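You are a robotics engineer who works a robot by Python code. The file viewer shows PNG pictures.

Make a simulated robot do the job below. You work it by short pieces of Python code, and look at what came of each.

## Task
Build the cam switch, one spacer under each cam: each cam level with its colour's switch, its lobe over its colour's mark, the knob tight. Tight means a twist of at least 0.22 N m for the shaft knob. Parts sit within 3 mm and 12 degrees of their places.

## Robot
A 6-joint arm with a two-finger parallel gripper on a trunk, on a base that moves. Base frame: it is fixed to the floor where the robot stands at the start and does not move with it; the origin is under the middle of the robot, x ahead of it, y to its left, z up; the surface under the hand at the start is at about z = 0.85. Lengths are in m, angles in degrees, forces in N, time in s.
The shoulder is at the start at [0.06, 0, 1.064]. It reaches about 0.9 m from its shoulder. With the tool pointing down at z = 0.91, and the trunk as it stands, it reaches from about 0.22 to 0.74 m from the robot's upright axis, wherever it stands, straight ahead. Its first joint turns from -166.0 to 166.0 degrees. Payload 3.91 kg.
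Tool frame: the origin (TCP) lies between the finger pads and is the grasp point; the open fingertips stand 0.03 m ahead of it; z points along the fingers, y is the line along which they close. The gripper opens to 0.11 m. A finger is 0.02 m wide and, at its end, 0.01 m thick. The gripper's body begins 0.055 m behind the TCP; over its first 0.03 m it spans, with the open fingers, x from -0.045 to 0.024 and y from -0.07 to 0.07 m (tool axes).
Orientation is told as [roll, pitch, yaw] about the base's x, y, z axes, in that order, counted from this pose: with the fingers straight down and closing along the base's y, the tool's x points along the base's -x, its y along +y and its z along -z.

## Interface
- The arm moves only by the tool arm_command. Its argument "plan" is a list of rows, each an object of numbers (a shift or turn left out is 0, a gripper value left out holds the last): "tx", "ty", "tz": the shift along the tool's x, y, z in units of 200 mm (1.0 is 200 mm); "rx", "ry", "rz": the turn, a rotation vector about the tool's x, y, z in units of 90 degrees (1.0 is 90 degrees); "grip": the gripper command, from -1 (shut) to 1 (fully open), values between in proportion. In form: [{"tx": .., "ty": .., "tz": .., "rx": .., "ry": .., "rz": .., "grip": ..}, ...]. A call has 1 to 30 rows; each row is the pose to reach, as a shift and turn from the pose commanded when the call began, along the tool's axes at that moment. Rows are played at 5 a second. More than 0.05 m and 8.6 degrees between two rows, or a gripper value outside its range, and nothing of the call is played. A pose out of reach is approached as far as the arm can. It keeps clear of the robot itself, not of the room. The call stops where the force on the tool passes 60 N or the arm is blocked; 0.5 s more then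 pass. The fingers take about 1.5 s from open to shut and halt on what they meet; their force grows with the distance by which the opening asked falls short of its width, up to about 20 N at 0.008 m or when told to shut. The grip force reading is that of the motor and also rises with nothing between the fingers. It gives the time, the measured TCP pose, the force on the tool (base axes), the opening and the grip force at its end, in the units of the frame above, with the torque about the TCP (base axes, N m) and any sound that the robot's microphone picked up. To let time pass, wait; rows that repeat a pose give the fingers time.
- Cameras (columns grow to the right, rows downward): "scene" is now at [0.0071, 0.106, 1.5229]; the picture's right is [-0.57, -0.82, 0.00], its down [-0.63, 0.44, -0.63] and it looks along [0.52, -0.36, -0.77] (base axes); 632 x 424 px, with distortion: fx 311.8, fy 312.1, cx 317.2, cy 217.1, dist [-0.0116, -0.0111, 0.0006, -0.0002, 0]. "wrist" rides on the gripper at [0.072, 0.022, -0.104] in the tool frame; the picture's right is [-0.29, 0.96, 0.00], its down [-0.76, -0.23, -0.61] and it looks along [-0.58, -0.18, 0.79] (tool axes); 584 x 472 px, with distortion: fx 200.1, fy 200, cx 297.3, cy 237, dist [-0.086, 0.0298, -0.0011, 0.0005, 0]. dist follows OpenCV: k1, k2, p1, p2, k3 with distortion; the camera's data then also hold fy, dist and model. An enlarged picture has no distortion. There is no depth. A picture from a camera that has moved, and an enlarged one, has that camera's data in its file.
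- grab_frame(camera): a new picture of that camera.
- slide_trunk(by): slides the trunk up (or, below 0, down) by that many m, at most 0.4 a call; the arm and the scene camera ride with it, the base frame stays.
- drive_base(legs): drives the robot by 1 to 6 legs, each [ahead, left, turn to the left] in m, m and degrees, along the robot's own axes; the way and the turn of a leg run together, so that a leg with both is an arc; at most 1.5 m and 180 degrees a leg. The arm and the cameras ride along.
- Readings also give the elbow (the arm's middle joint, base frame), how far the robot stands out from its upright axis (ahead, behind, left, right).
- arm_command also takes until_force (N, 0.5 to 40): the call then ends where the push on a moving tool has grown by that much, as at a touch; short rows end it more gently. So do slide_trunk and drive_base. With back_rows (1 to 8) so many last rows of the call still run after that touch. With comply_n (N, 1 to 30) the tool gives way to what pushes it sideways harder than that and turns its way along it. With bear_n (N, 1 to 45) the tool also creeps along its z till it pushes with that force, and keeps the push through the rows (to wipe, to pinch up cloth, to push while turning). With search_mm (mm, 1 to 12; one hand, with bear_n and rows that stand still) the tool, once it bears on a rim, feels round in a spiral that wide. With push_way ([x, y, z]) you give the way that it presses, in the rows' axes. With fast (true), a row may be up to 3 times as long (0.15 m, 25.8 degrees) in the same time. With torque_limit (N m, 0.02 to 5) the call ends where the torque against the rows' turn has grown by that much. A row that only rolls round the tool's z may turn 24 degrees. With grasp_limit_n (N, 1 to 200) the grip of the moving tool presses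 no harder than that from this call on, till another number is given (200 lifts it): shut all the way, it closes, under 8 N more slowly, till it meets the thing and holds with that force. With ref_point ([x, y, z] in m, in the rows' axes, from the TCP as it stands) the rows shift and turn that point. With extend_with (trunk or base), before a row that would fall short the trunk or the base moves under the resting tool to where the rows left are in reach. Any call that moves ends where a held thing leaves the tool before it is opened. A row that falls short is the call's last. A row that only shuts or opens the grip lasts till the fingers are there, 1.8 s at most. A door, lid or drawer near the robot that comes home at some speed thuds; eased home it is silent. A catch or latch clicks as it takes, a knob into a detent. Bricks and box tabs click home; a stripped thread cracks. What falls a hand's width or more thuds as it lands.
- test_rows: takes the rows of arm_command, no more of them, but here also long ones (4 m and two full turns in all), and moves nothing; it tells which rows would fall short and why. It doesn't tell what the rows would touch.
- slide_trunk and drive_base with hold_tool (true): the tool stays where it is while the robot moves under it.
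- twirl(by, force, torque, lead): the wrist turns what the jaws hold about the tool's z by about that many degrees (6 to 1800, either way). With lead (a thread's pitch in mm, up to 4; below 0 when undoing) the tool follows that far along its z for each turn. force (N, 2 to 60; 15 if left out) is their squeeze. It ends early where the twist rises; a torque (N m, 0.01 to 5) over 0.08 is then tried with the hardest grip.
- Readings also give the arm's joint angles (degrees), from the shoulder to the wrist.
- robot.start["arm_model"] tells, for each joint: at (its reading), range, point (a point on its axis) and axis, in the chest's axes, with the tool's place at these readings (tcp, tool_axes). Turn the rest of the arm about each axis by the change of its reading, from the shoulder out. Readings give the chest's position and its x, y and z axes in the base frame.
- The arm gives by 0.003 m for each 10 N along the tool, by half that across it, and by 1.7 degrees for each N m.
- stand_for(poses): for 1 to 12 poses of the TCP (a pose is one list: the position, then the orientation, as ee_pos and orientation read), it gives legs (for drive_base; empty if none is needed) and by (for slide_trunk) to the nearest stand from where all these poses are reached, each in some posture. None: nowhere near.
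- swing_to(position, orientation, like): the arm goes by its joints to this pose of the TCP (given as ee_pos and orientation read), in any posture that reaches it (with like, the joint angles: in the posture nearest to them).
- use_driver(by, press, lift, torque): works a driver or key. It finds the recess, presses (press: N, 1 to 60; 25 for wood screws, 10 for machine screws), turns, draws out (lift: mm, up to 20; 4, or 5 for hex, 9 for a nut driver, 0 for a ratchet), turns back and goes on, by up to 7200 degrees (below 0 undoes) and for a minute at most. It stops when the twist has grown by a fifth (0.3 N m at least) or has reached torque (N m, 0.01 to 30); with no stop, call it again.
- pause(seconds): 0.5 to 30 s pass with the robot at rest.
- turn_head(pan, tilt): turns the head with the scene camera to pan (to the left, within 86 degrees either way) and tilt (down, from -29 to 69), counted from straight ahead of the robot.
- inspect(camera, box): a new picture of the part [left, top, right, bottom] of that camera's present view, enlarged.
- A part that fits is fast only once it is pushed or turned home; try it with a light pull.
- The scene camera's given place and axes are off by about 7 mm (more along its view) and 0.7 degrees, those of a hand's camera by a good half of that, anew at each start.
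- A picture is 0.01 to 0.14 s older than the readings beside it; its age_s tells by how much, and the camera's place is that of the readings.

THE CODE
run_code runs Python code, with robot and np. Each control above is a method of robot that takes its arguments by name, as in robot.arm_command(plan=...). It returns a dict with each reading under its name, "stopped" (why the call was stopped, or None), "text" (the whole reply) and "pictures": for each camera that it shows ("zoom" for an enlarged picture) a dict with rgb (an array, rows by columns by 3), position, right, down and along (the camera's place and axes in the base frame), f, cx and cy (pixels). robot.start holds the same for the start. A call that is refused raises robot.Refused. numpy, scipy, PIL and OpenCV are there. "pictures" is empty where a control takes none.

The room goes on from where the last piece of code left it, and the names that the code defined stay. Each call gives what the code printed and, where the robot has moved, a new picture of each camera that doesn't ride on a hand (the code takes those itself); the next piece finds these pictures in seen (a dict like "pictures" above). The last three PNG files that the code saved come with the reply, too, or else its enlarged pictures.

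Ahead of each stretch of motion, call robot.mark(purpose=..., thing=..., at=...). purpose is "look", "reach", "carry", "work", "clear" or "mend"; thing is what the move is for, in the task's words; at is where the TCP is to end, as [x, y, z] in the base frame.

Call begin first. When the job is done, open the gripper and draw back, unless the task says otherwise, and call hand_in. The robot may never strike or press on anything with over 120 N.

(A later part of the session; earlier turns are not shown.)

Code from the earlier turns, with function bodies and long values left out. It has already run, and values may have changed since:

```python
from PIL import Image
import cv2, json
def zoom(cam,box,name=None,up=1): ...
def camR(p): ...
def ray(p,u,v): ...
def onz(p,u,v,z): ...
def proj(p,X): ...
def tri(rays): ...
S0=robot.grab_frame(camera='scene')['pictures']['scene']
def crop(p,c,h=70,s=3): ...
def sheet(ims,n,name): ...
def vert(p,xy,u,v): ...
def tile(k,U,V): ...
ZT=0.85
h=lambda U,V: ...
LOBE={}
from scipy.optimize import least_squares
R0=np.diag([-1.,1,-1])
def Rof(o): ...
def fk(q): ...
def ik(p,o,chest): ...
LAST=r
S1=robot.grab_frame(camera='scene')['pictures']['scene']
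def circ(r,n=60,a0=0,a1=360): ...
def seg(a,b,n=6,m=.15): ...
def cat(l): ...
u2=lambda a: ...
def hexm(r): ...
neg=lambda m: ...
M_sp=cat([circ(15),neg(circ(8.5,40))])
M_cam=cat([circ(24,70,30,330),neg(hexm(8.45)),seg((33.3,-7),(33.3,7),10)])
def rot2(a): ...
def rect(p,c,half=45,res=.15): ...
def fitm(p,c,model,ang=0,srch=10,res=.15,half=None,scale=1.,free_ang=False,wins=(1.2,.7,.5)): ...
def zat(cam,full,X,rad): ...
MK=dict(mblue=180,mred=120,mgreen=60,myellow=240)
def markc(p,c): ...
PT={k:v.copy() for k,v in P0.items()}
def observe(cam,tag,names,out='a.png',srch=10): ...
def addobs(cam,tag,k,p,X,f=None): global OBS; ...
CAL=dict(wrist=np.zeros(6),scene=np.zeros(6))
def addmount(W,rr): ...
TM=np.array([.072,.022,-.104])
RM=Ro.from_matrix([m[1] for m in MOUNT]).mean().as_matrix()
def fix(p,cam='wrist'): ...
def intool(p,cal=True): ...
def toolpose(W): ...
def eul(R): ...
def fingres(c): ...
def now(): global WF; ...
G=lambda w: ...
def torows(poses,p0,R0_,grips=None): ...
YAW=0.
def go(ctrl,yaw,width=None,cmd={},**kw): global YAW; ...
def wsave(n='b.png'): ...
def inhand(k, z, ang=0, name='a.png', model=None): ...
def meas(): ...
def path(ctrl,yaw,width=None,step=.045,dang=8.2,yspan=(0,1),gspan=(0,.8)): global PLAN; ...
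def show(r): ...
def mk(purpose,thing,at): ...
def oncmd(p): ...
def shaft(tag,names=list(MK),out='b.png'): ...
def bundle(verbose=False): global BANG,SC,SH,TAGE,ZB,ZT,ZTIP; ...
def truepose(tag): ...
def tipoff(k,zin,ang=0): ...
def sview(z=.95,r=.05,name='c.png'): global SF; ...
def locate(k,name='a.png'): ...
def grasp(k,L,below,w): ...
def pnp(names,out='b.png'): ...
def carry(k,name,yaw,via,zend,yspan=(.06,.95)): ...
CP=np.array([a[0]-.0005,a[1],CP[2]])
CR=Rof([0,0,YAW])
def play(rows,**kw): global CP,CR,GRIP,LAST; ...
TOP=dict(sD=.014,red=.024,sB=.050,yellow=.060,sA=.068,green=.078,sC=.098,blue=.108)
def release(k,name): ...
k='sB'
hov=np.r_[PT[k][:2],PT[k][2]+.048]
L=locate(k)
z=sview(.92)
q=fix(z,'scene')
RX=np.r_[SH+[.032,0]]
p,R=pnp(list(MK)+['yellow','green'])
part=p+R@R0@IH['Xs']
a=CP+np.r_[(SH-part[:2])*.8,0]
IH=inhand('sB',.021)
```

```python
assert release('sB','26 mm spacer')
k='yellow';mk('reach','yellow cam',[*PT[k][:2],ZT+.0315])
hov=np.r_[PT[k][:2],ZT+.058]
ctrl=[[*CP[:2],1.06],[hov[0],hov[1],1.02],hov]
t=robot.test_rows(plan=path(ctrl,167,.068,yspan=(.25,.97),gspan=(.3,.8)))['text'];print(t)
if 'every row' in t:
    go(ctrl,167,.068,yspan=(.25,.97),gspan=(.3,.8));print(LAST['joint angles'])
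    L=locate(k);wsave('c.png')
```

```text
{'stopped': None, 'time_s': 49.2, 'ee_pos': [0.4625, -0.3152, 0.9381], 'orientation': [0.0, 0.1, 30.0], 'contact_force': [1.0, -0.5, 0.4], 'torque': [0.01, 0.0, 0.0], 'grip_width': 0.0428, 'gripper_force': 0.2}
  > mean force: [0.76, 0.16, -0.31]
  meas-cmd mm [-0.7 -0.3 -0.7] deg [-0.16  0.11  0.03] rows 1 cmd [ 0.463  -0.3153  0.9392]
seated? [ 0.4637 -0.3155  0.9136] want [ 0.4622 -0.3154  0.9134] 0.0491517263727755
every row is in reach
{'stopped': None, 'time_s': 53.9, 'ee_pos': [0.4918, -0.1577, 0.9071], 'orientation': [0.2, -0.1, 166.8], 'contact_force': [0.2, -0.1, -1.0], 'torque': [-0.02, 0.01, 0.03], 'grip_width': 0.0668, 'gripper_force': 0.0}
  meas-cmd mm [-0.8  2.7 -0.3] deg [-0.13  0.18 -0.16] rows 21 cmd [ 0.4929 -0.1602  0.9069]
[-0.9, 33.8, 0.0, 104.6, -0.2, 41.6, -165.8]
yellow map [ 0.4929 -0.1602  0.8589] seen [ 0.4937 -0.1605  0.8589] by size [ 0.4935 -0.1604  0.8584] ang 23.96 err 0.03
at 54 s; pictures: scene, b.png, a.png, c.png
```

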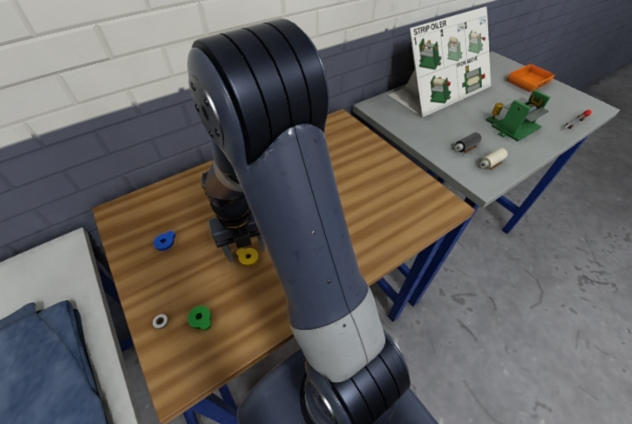

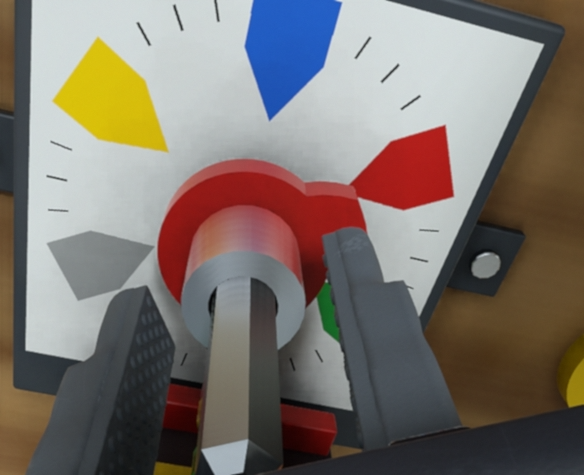

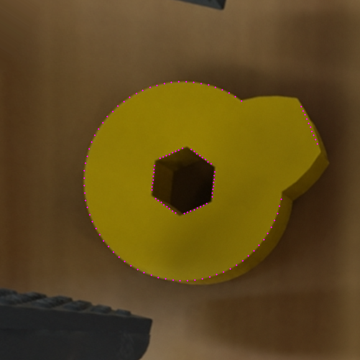

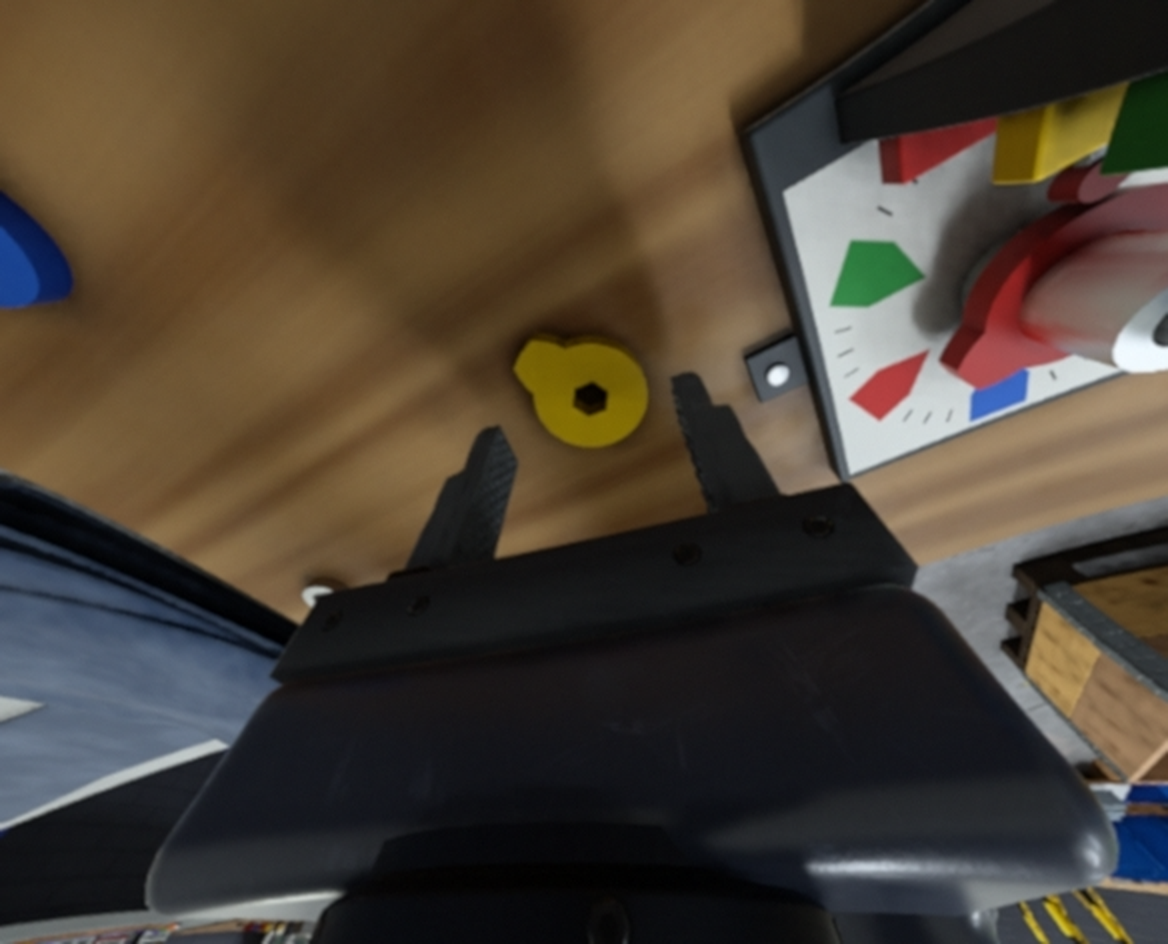

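```python
IH=grasp('yellow',L,.0078,.062)
assert .045<LAST['grip_width']<.050
yaw=(240+BANG-IH['ang']+180)%360-180;print(yaw);assert 15<yaw<35
carry('yellow','yellow cam',yaw,[CP+[0,0,.11],[.475,-.24,1.058]],ZB+.06+.022,yspan=(.05,.96))
IH=inhand('yellow',-IH['Xs'][2],IH['ang'])
p,R=pnp(list(MK)+['green','sA']);part=p+R@R0@IH['Xs'];print('part',part,'shaft',SH,'lobe',eul(R)[2]+IH['ang'])
```

```text
{'stopped': None, 'time_s': 54.9, 'ee_pos': [0.4933, -0.159, 0.8798], 'orientation': [0.2, -0.1, 166.8], 'contact_force': [0.4, -1.0, 0.3], 'torque': [-0.01, 0.0, 0.01], 'grip_width': 0.0619, 'gripper_force': 0.0}
  meas-cmd mm [ 0.1  1.2 -0.8] deg [-0.16  0.22 -0.16] rows 3 cmd [ 0.4935 -0.1608  0.8809]
{'stopped': None, 'time_s': 56.0, 'ee_pos': [0.4936, -0.1591, 0.8794], 'orientation': [-0.1, -0.1, 166.9], 'contact_force': [0.4, 0.7, 0.1], 'torque': [0.01, -0.04, 0.04], 'grip_width': 0.0467, 'gripper_force': 19.8}
  > mean force: [-0.14, 0.33, 0.5]
  meas-cmd mm [ 0.7  1.1 -2.2] deg [ 0.1   0.02 -0.08] rows 1 cmd [ 0.4936 -0.1605  0.8807]
in hand yellow [  1.0108  -0.3147 -22.2   ] by size [  1.0906  -0.3415 -22.3355] ang -142.79 s 1.0009 err 0.03 ok 0.90
22.595880749418825
{'stopped': None, 'time_s': 60.4, 'ee_pos': [0.4614, -0.3158, 1.029], 'orientation': [0.0, 0.2, 22.8], 'contact_force': [0.5, -1.0, -0.4], 'torque': [0.02, -0.01, 0.01], 'grip_width': 0.0467, 'gripper_force': 19.7}
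  meas-cmd mm [ 0.  -0.6 -1.8] deg [-0.07  0.15  0.15] rows 20 cmd [ 0.4611 -0.3156  1.0312]
in hand yellow [  1.1386  -0.33   -22.3355] by size [  1.0602  -0.3038 -22.2026] ang -142.87 s 1.0030 err 0.03 ok 0.80
  mblue [1.4 1.3] 514.688 True
  mred [ 11.7 -10.3] 1092.735 False
  mgreen [5.5 0. ] 2833.425 False
  myellow [1.4 1.1] 510.097 True
  green [2.  3.1] 1.003 True
  sA [2.3 4.5] 1.006 True
  true [ 0.4604 -0.3166  1.0295] [-0.0389  0.2398 22.6964] true-cmd [-0.7 -0.9 -1.3]
part [ 0.4614 -0.3165  1.0073] shaft [ 0.4622 -0.3154] lobe -120.17039977819005
at 60 s; pictures: scene, a.png, b.png
```

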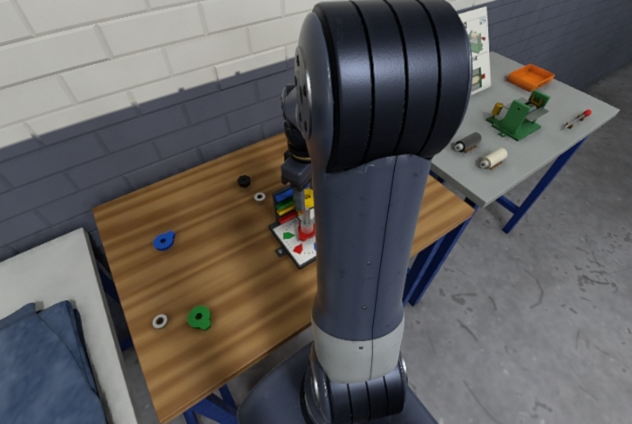

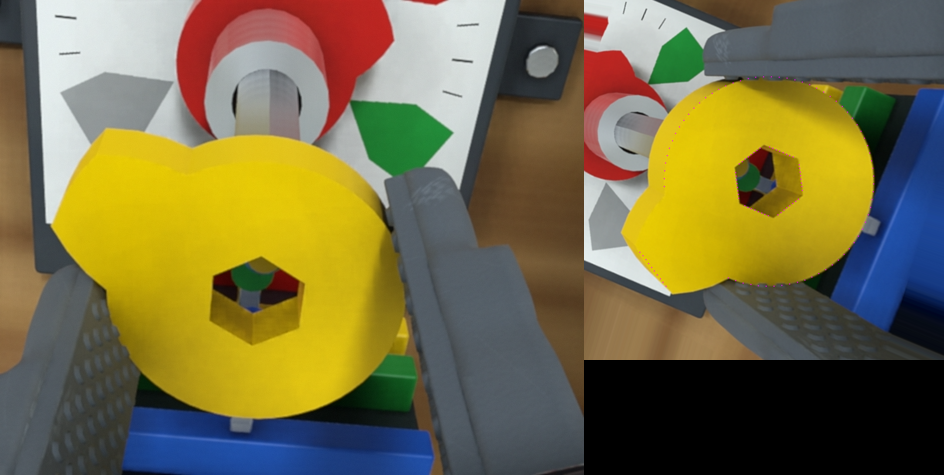

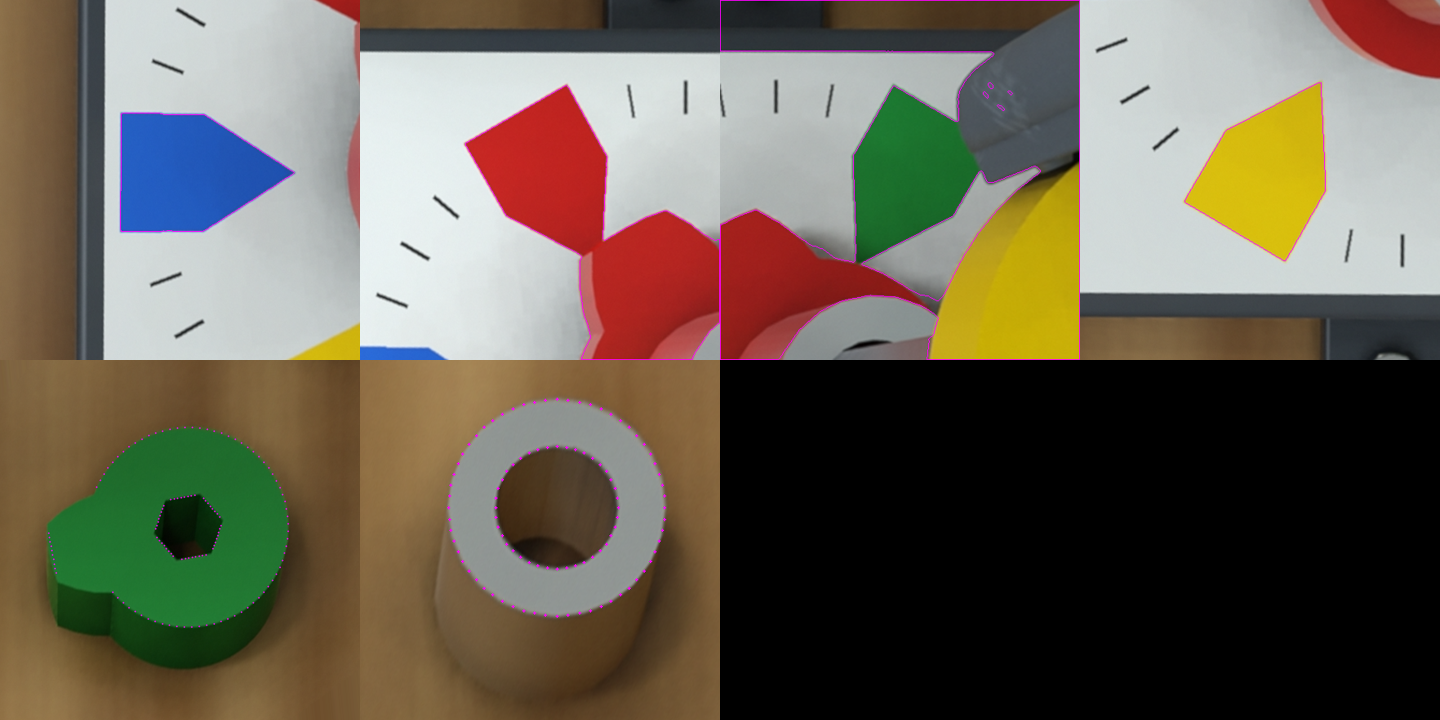

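```python
def lower(k,gain=.9):
    a=CP+np.r_[(SH-part[:2])*gain,0]+[.0002,0,0]
    return go([a+[0,0,-.008],[a[0],a[1],ZB+TOP[k]-IH['Xs'][2]]],YAW,step=.012,cmd=dict(until_force=10))
lower('yellow')
z=sview(.93);wsave('b.png')
```

```text
{'stopped': None, 'time_s': 64.3, 'ee_pos': [0.4616, -0.3144, 0.9469], 'orientation': [-0.1, -0.1, 22.5], 'contact_force': [2.0, 1.3, 0.4], 'torque': [0.0, -0.08, 0.02], 'grip_width': 0.0467, 'gripper_force': 19.8}
  meas-cmd mm [-0.8  0.3  1.2] deg [-0.05 -0.09 -0.15] rows 9 cmd [ 0.462  -0.3148  0.9456]
at 64 s; pictures: scene, c.png, b.png
```

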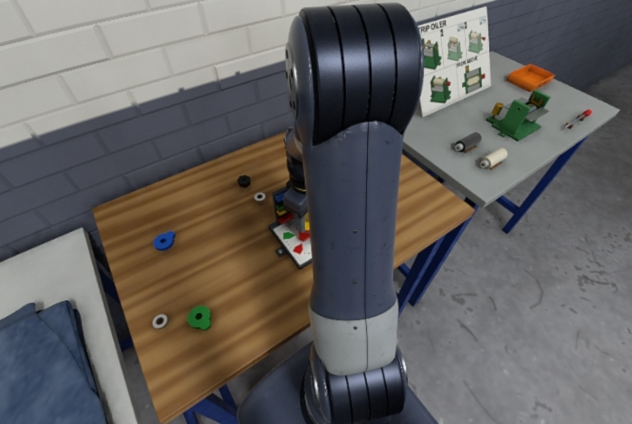

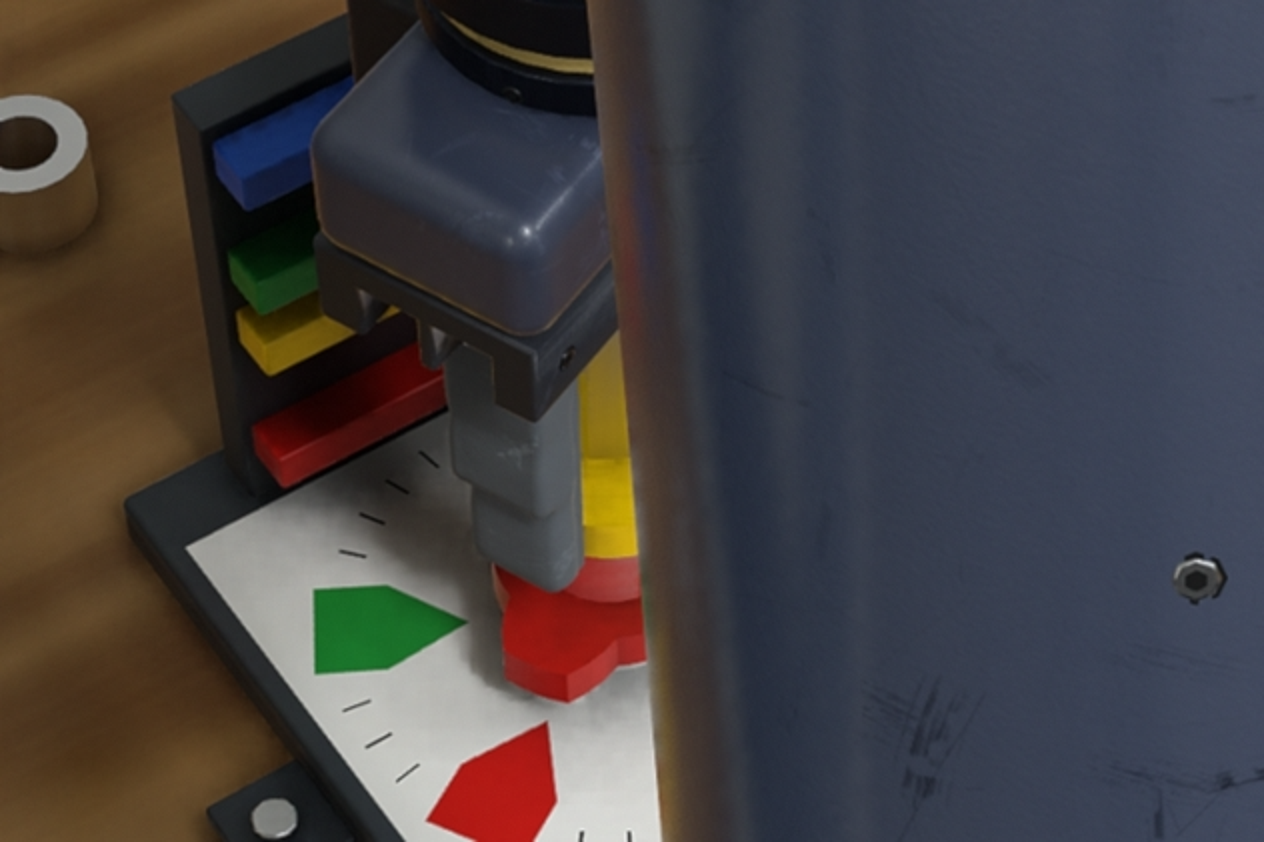

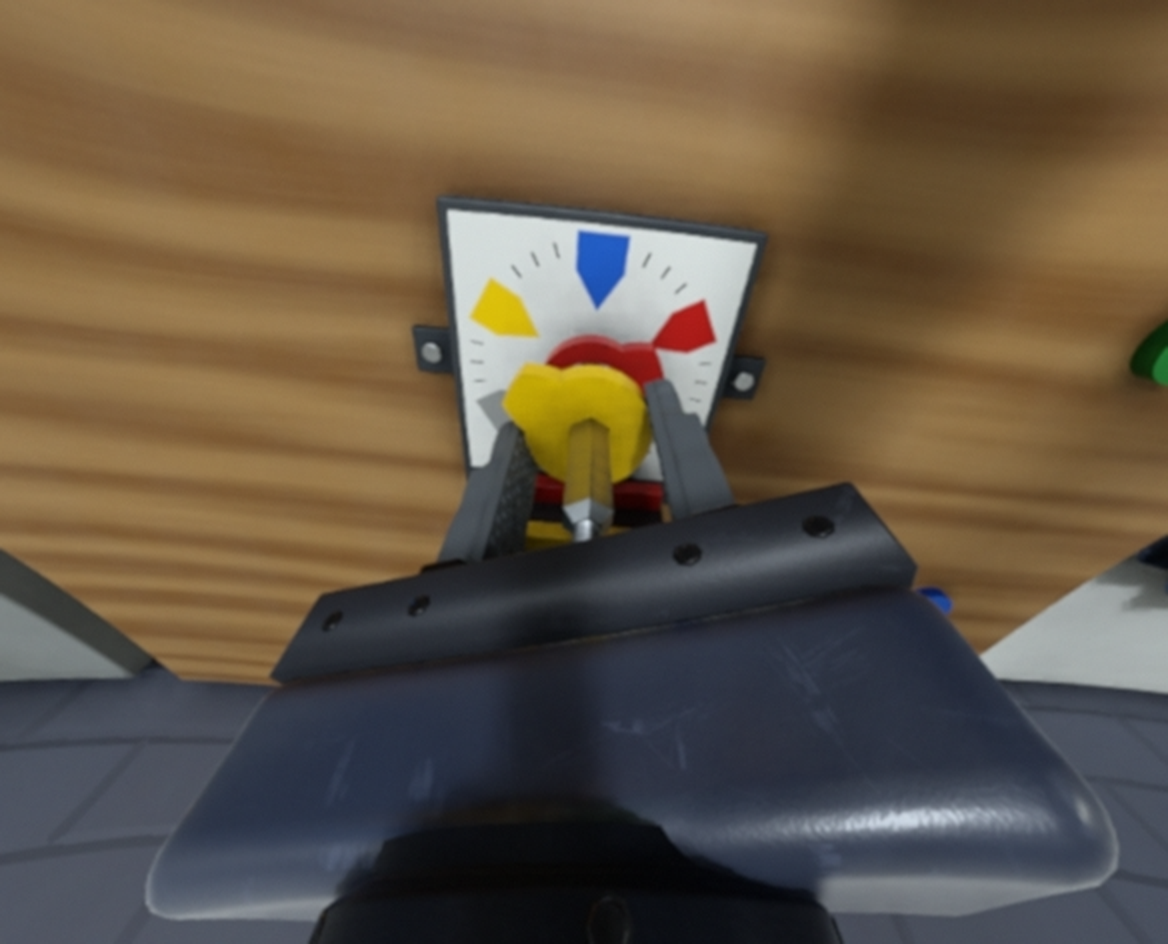

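```python
X=tri([ray(fix(S0,'scene'),135,194),ray(fix(S1,'scene'),82,227)]);print('side table corner',X)
assert X[0][2]<.9
assert release('yellow','yellow cam')
k='sA';mk('reach','8 mm spacer',[*PT[k][:2],ZT+.0315])
hov=np.r_[PT[k][:2],PT[k][2]+.048]
go([[*CP[:2],1.06],[hov[0],hov[1]-.08,1.0],hov+[0,0,.03],hov],25,.052,yspan=(.2,.95),gspan=(.25,.8))
L=locate(k);z=sview(.92)
```

```text
side table corner (array([0.8959, 0.184 , 0.7922]), [0.002304451087349897, 0.002304451087349759])
{'stopped': None, 'time_s': 64.9, 'ee_pos': [0.4607, -0.3157, 0.9466], 'orientation': [-0.1, 0.0, 22.5], 'contact_force': [-0.5, -0.3, -0.2], 'torque': [0.0, -0.01, 0.0], 'grip_width': 0.0588, 'gripper_force': 0.1}
  > mean force: [0.65, 0.61, 0.66]
  meas-cmd mm [-1.3 -1.1  0.9] deg [-0.06 -0.03 -0.21] rows 1 cmd [ 0.462  -0.3148  0.9456]
seated? [ 0.4645 -0.3143  0.9228] want [ 0.4622 -0.3154  0.9234] 0.07385559244992733
{'stopped': None, 'time_s': 68.8, 'ee_pos': [0.4567, 0.0713, 0.9062], 'orientation': [0.1, 0.1, 24.7], 'contact_force': [-0.4, -0.7, 0.8], 'torque': [0.03, 0.01, -0.02], 'grip_width': 0.0528, 'gripper_force': 0.0}
  meas-cmd mm [1.2 0.5 1.4] deg [ 0.13  0.08 -0.34] rows 14 cmd [0.4553 0.0708 0.9049]
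sA map [0.4553 0.0708 0.8569] seen [0.4542 0.0714 0.8569] by size [0.455  0.0715 0.8552] ang 0.00 err 0.03
at 69 s; pictures: scene, b.png, a.png, c.png
```

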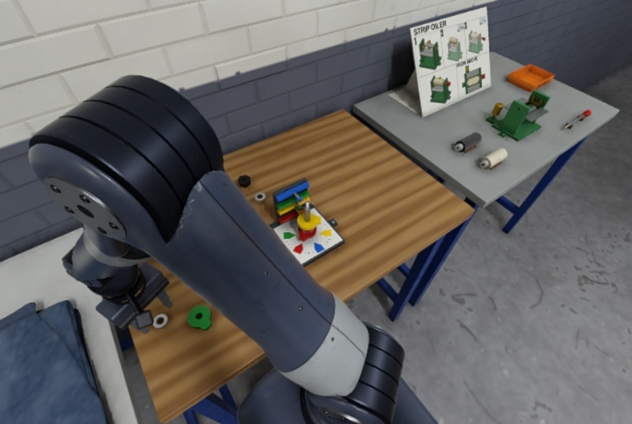

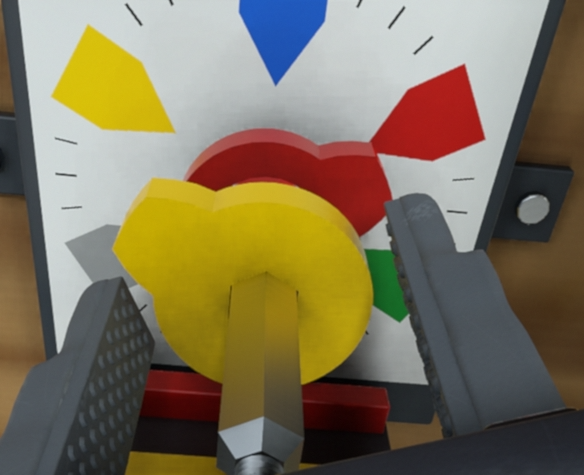

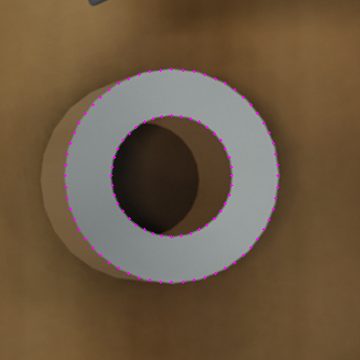

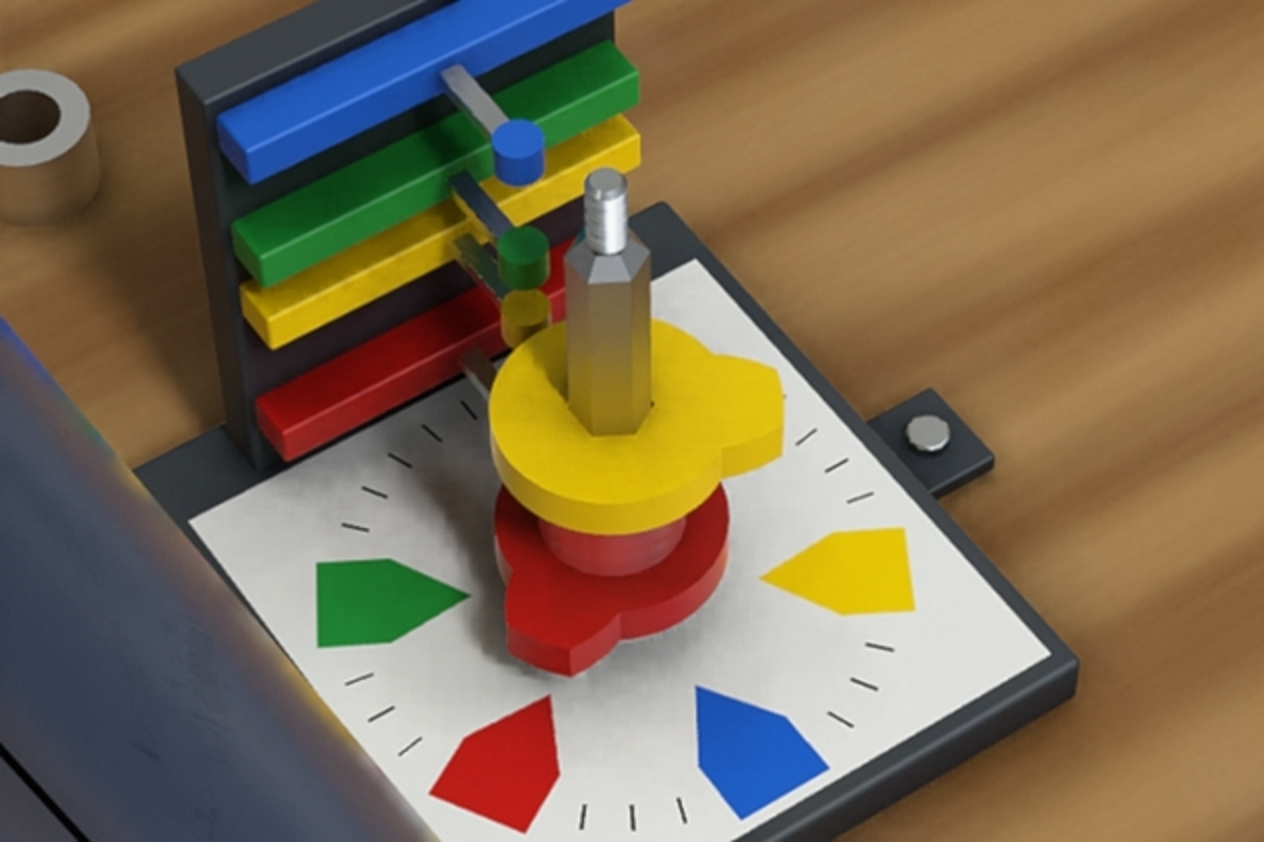

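```python
IH=grasp('sA',L,.0063,.046)
assert .026<LAST['grip_width']<.032 and IH['Xs'][2]>-.0262
carry('sA','8 mm spacer',30,[CP+[0,0,.06],[.46,-.20,1.05]],ZB+.068+.024)
IH=inhand('sA',-IH['Xs'][2])
p,R=pnp(['mblue','myellow','green']);part=p+R@R0@IH['Xs'];print('part',part,'shaft',SH)
```

```text
{'stopped': None, 'time_s': 69.8, 'ee_pos': [0.4573, 0.0716, 0.8809], 'orientation': [0.1, 0.0, 25.0], 'contact_force': [0.0, -0.6, 0.3], 'torque': [0.0, 0.02, -0.02], 'grip_width': 0.0457, 'gripper_force': 0.0}
  meas-cmd mm [ 2.  -0.2  1.1] deg [0.11 0.07 0.01] rows 3 cmd [0.4544 0.0718 0.8798]
{'stopped': None, 'time_s': 70.5, 'ee_pos': [0.4557, 0.0724, 0.8807], 'orientation': [0.0, 0.1, 25.0], 'contact_force': [0.0, -0.4, 2.2], 'torque': [-0.05, 0.0, -0.06], 'grip_width': 0.0291, 'gripper_force': 19.9}
  > mean force: [0.03, 0.37, 0.12]
  meas-cmd mm [ 0.4 -0.3  1. ] deg [-0.04  0.04 -0.01] rows 1 cmd [0.4549 0.0717 0.88  ]
in hand sA [  0.6147  -0.2263 -23.7   ] by size [  1.0987  -0.3891 -24.5357] ang 0.00 s 0.9956 err 0.03 ok 0.91
{'stopped': None, 'time_s': 73.6, 'ee_pos': [0.4606, -0.3182, 1.0335], 'orientation': [0.0, -0.1, 30.2], 'contact_force': [-0.5, -0.4, -0.2], 'torque': [-0.01, 0.01, -0.01], 'grip_width': 0.0291, 'gripper_force': 20.1}
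  meas-cmd mm [-0.3 -2.4  1.7] deg [ 0.1 -0.1  0.2] rows 13 cmd [ 0.4611 -0.3157  1.0314]
in hand sA [  1.2022  -0.4271 -24.5357] by size [  1.1705  -0.4164 -24.481 ] ang 0.00 s 1.0024 err 0.03 ok 0.83
  mblue [0.2 2.1] 503.865 True
  myellow [0.  2.3] 500.355 True
  green [0.7 0.3] 0.991 True
  true [ 0.4604 -0.3186  1.0332] [ 0.0274 -0.1164 30.1354] true-cmd [-0.6 -2.4  1.4]
part [ 0.4617 -0.3184  1.0087] shaft [ 0.4622 -0.3154]
at 74 s; pictures: scene, a.png, b.png
```

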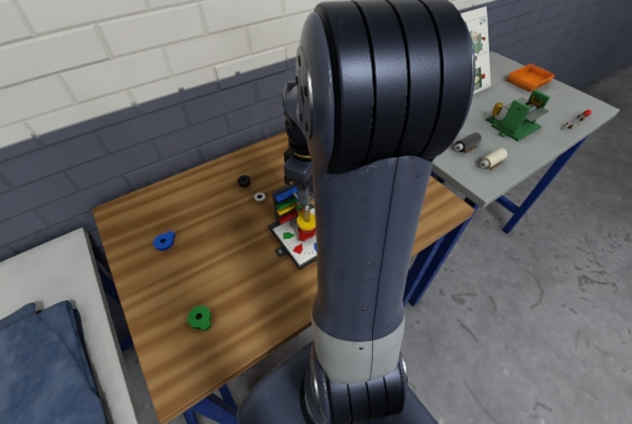

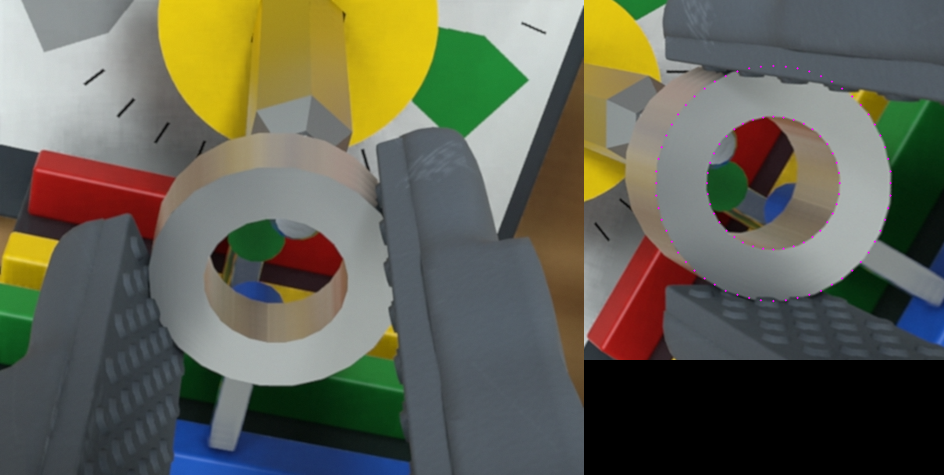

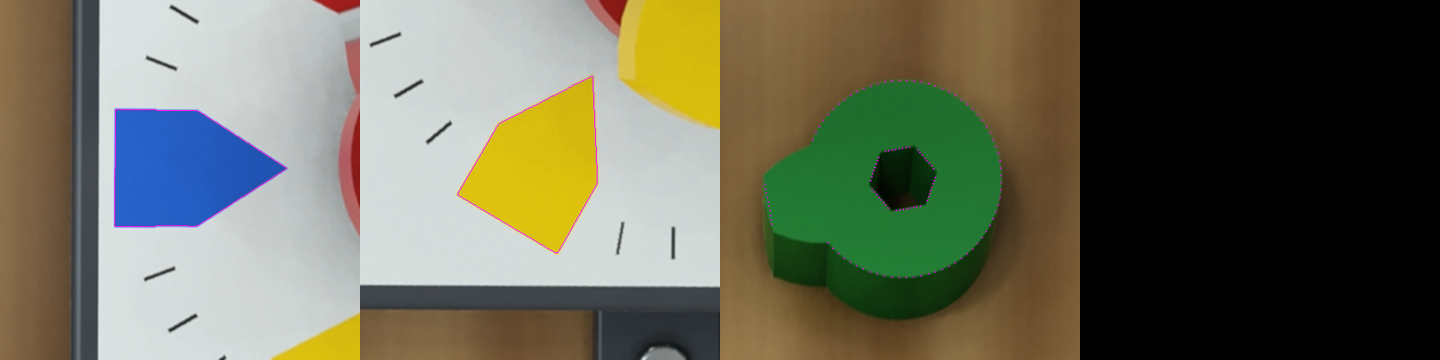

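```python
lower('sA',.85)
IH=inhand('sA',.0245)
```

```text
{'stopped': None, 'time_s': 77.0, 'ee_pos': [0.4616, -0.3153, 0.9561], 'orientation': [0.0, 0.0, 30.2], 'contact_force': [0.0, -0.6, 1.7], 'torque': [-0.05, -0.02, -0.03], 'grip_width': 0.0274, 'gripper_force': 20.6}
  meas-cmd mm [-0.2 -1.3  0.4] deg [ 0.09 -0.01  0.21] rows 8 cmd [ 0.4616 -0.3138  0.9559]
in hand sA [  3.0748  -0.8434 -24.5   ] by size [  2.7405  -0.7319 -23.9377] ang -0.00 s 1.0063 err 0.08 ok 0.62
at 77 s; pictures: scene, a.png
```

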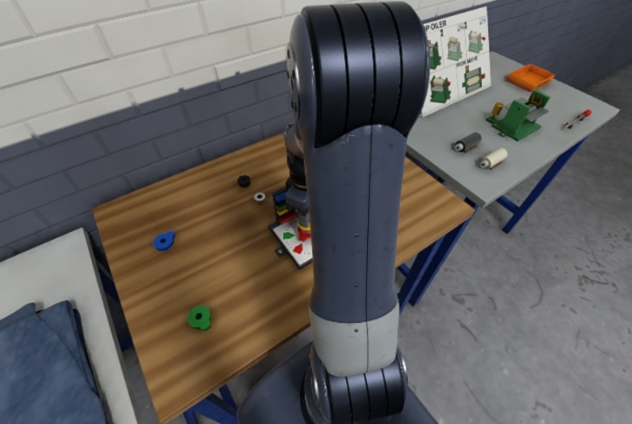

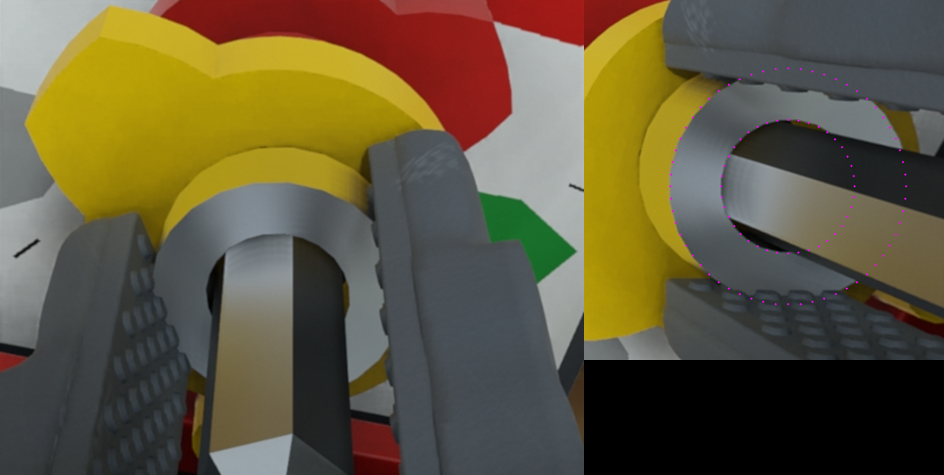

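```python
assert release('sA','8 mm spacer')
k='green';mk('reach','green cam',[*PT[k][:2],ZT+.0315])
hov=np.r_[PT[k][:2],ZT+.058]
go([[*CP[:2],1.06],[hov[0]+.005,hov[1]-.05,1.01],hov+[0,0,.03],hov],160.7,.068,yspan=(.16,.97),gspan=(.25,.8))
L=locate(k);z=sview(.92)
```

```text
{'stopped': None, 'time_s': 78.3, 'ee_pos': [0.4602, -0.3134, 0.9547], 'orientation': [0.0, 0.0, 30.2], 'contact_force': [-0.9, -0.2, 0.1], 'torque': [-0.07, -0.02, 0.0], 'grip_width': 0.0423, 'gripper_force': 0.2}
  > mean force: [-0.06, -0.05, 0.57]
  meas-cmd mm [-1.9 -0.  -0.8] deg [ 0.02 -0.06  0.18] rows 1 cmd [ 0.4616 -0.3138  0.9559]
seated? [ 0.4645 -0.3139  0.9325] want [ 0.4622 -0.3154  0.9314] 0.043654383030638254
{'stopped': None, 'time_s': 82.8, 'ee_pos': [0.4156, -0.0023, 0.9084], 'orientation': [0.1, 0.2, 160.7], 'contact_force': [-0.7, -0.4, 0.6], 'torque': [0.03, -0.01, 0.01], 'grip_width': 0.0681, 'gripper_force': 0.1}
  meas-cmd mm [-1.2  0.8  0.7] deg [-0.08 -0.11 -0.02] rows 20 cmd [ 0.4171 -0.0029  0.9069]
green map [ 0.4171 -0.0029  0.8589] seen [ 0.4185 -0.0021  0.8589] by size [ 0.4179 -0.0017  0.8574] ang -169.26 err 0.03
at 83 s; pictures: scene, b.png, a.png, c.png
```

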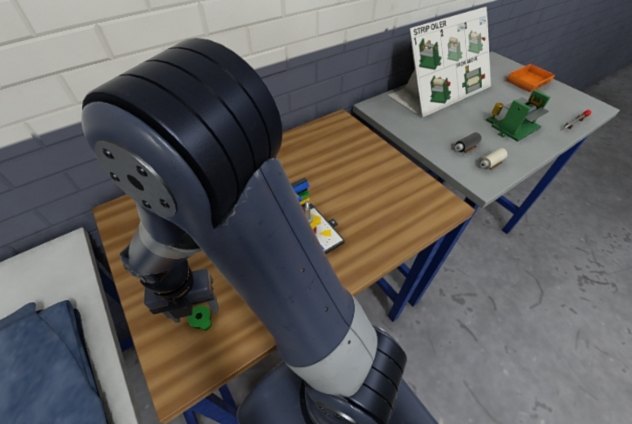

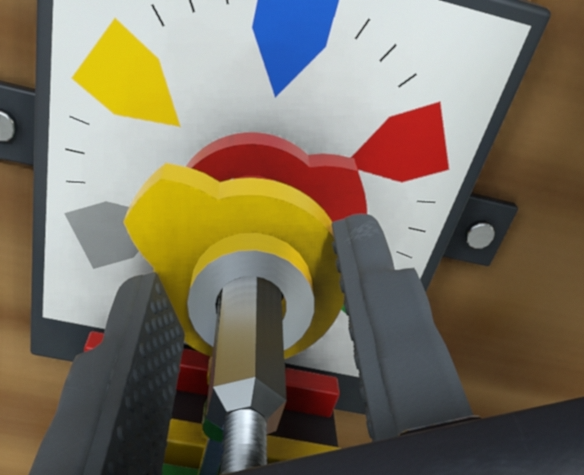

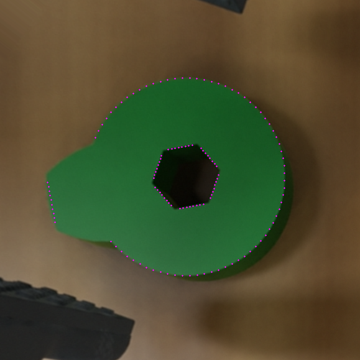

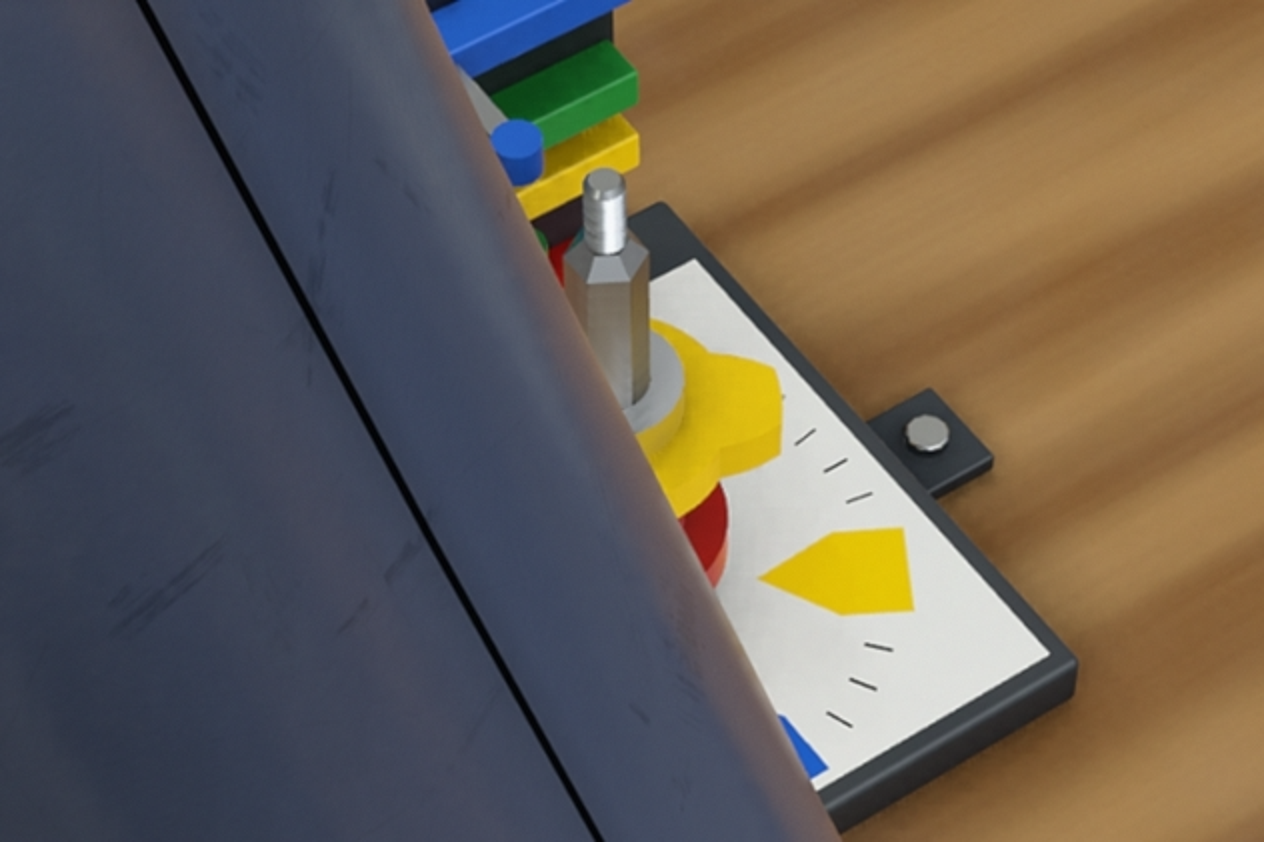

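```python
poly=[(12.37,-10.8),(12.37,10.8),(-3.2,10.8),(-19.6,0),(-3.2,-10.8)]
M_mk=cat([seg(poly[i],poly[(i+1)%5],10) for i in range(5)])
def pnp(names,out='b.png'):
    now();rs=[];ims=[]
    for k in names:
        p=zat('wrist',WF,PT[k],.03 if k not in LOBE else .04)
        if p is None: continue
        q=oncmd(p)
        f=fitm(q,PT[k],M_mk,MK[k],srch=6) if k in MK else fitm(q,PT[k],M_cam if k in LOBE else M_sp,LOBE.get(k,0),srch=7,free_ang=k in LOBE)
        good=f['err']<.09 and f['ok']>.7 and abs(f['s']-1)<.025
        ims.append(f['vis']);print(' ',k,np.round((f['X']-PT[k])[:2]*1e3,1),round(f['s'],3),good)
        if good: d=CR.T@(f['X']-q['position']);rs.append((PT[k],d/np.linalg.norm(d)))
    oc=TM+RM@CAL['wrist'][:3];pm,Rm=meas()
    def fun(x):
        R=cv2.Rodrigues(x[3:])[0]@Rm;p=pm+x[:3];r=list(x[:3]/.001)+list(x[3:]/.002)
        for X,d in rs: v=R.T@(X-p)-oc;n=np.linalg.norm(v);r+=list((v-d*n)/(.00005+.0003*n))
        return r
    x=least_squares(fun,np.zeros(6),x_scale='jac',loss='soft_l1').x
    if out: sheet(ims,4,out)
    p,R=pm+x[:3],cv2.Rodrigues(x[3:])[0]@Rm;print('  true',p,eul(R),'true-cmd',np.round((p-CP)*1e3,1));return p,R
IH=grasp('green',L,.0078,.062)
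assert .045<LAST['grip_width']<.050
yaw=(60+BANG-IH['ang']+180)%360-180;print(yaw);assert 20<yaw<38
carry('green','green cam',yaw,[CP+[0,0,.06],[.45,-.21,1.052]],ZB+.078+.022,yspan=(.04,.96))
IH=inhand('green',-IH['Xs'][2],IH['ang'])
p,R=pnp(list(MK));part=p+R@R0@IH['Xs'];print('part',part,'shaft',SH,'lobe',eul(R)[2]+IH['ang'])
```

```text
{'stopped': None, 'time_s': 83.8, 'ee_pos': [0.4173, -0.0013, 0.8803], 'orientation': [0.1, 0.2, 160.6], 'contact_force': [0.1, 0.0, -0.2], 'torque': [0.01, 0.0, -0.04], 'grip_width': 0.0623, 'gripper_force': 0.1}
  meas-cmd mm [-0.6  0.6 -0.5] deg [-0.12 -0.11 -0.13] rows 3 cmd [ 0.4181 -0.0023  0.8803]
{'stopped': None, 'time_s': 84.8, 'ee_pos': [0.4174, -0.0013, 0.8803], 'orientation': [0.1, 0.1, 160.6], 'contact_force': [0.3, 1.3, 1.1], 'torque': [0.02, -0.02, -0.02], 'grip_width': 0.0472, 'gripper_force': 20.0}
  > mean force: [-0.3, 0.27, 1.72]
  meas-cmd mm [-0.4  0.5 -0.4] deg [-0.06 -0.01 -0.11] rows 1 cmd [ 0.4179 -0.0021  0.8802]
in hand green [  1.0198  -0.3166 -22.2   ] by size [  1.1699  -0.367  -22.4549] ang -329.75 s 1.0000 err 0.03 ok 0.93
29.557724647138684
{'stopped': None, 'time_s': 89.1, 'ee_pos': [0.46, -0.3168, 1.0303], 'orientation': [0.1, -0.2, 29.6], 'contact_force': [0.6, 0.3, 0.6], 'torque': [0.0, -0.01, 0.02], 'grip_width': 0.0472, 'gripper_force': 19.8}
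  meas-cmd mm [-1.2 -1.1 -1.5] deg [ 0.28 -0.12 -0.01] rows 19 cmd [ 0.461  -0.3157  1.0313]
in hand green [  1.2946  -0.3769 -22.4549] by size [  1.0943  -0.3098 -22.1155] ang -329.78 s 1.0047 err 0.05 ok 0.95
  mblue [ 1.6 -0. ] 0.997 True
  mred [ 1.5 -0.1] 0.994 True
  mgreen [1.3 0.6] 0.961 False
  myellow [ 1.7 -0. ] 0.995 True
  true [ 0.4589 -0.3167  1.0309] [ 0.2086 -0.2222 29.5117] true-cmd [-1.8 -0.7 -0. ]
part [ 0.4601 -0.3163  1.0088] shaft [ 0.4622 -0.3154] lobe -300.270617701657
at 89 s; pictures: scene, a.png, b.png
```

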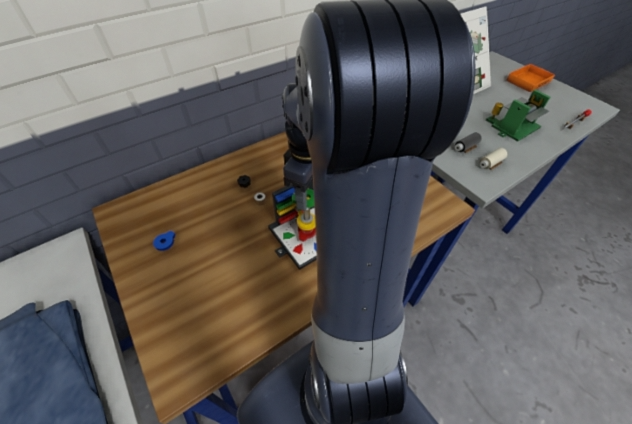

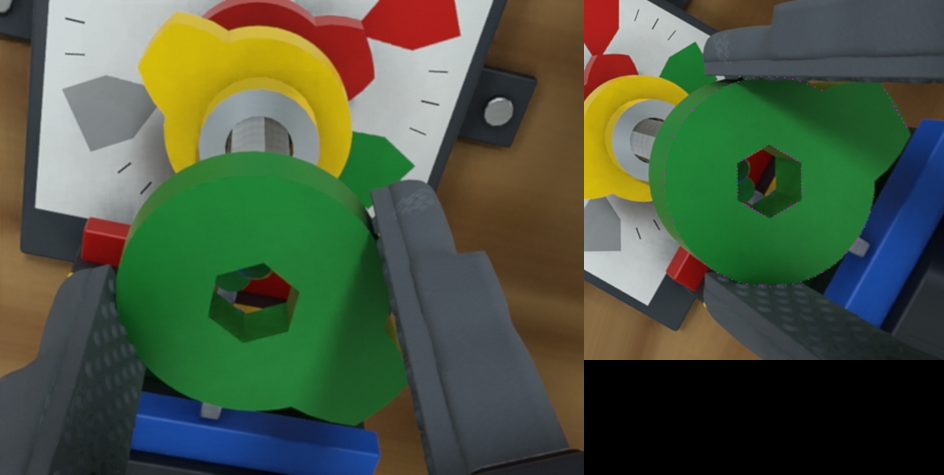

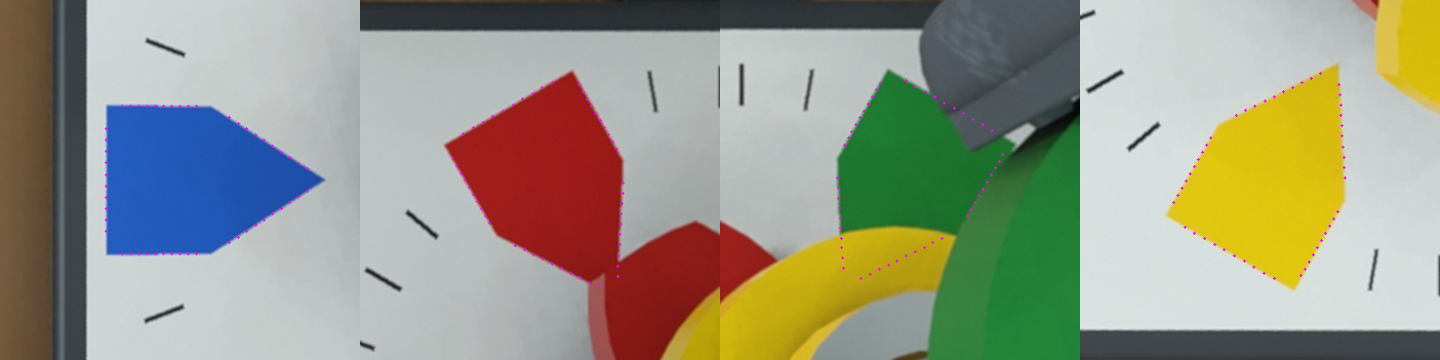

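```python
lower('green',.95)
wsave('b.png')
```

```text
{'stopped': None, 'time_s': 92.2, 'ee_pos': [0.4624, -0.3161, 0.9649], 'orientation': [0.5, -0.1, 29.6], 'contact_force': [-3.4, 5.5, 1.6], 'torque': [0.09, 0.07, -0.02], 'grip_width': 0.0472, 'gripper_force': 20.3}
  meas-cmd mm [-0.1 -0.5  1. ] deg [0.54 0.1  0.03] rows 8 cmd [ 0.463  -0.3151  0.9635]
at 92 s; pictures: scene, b.png
```

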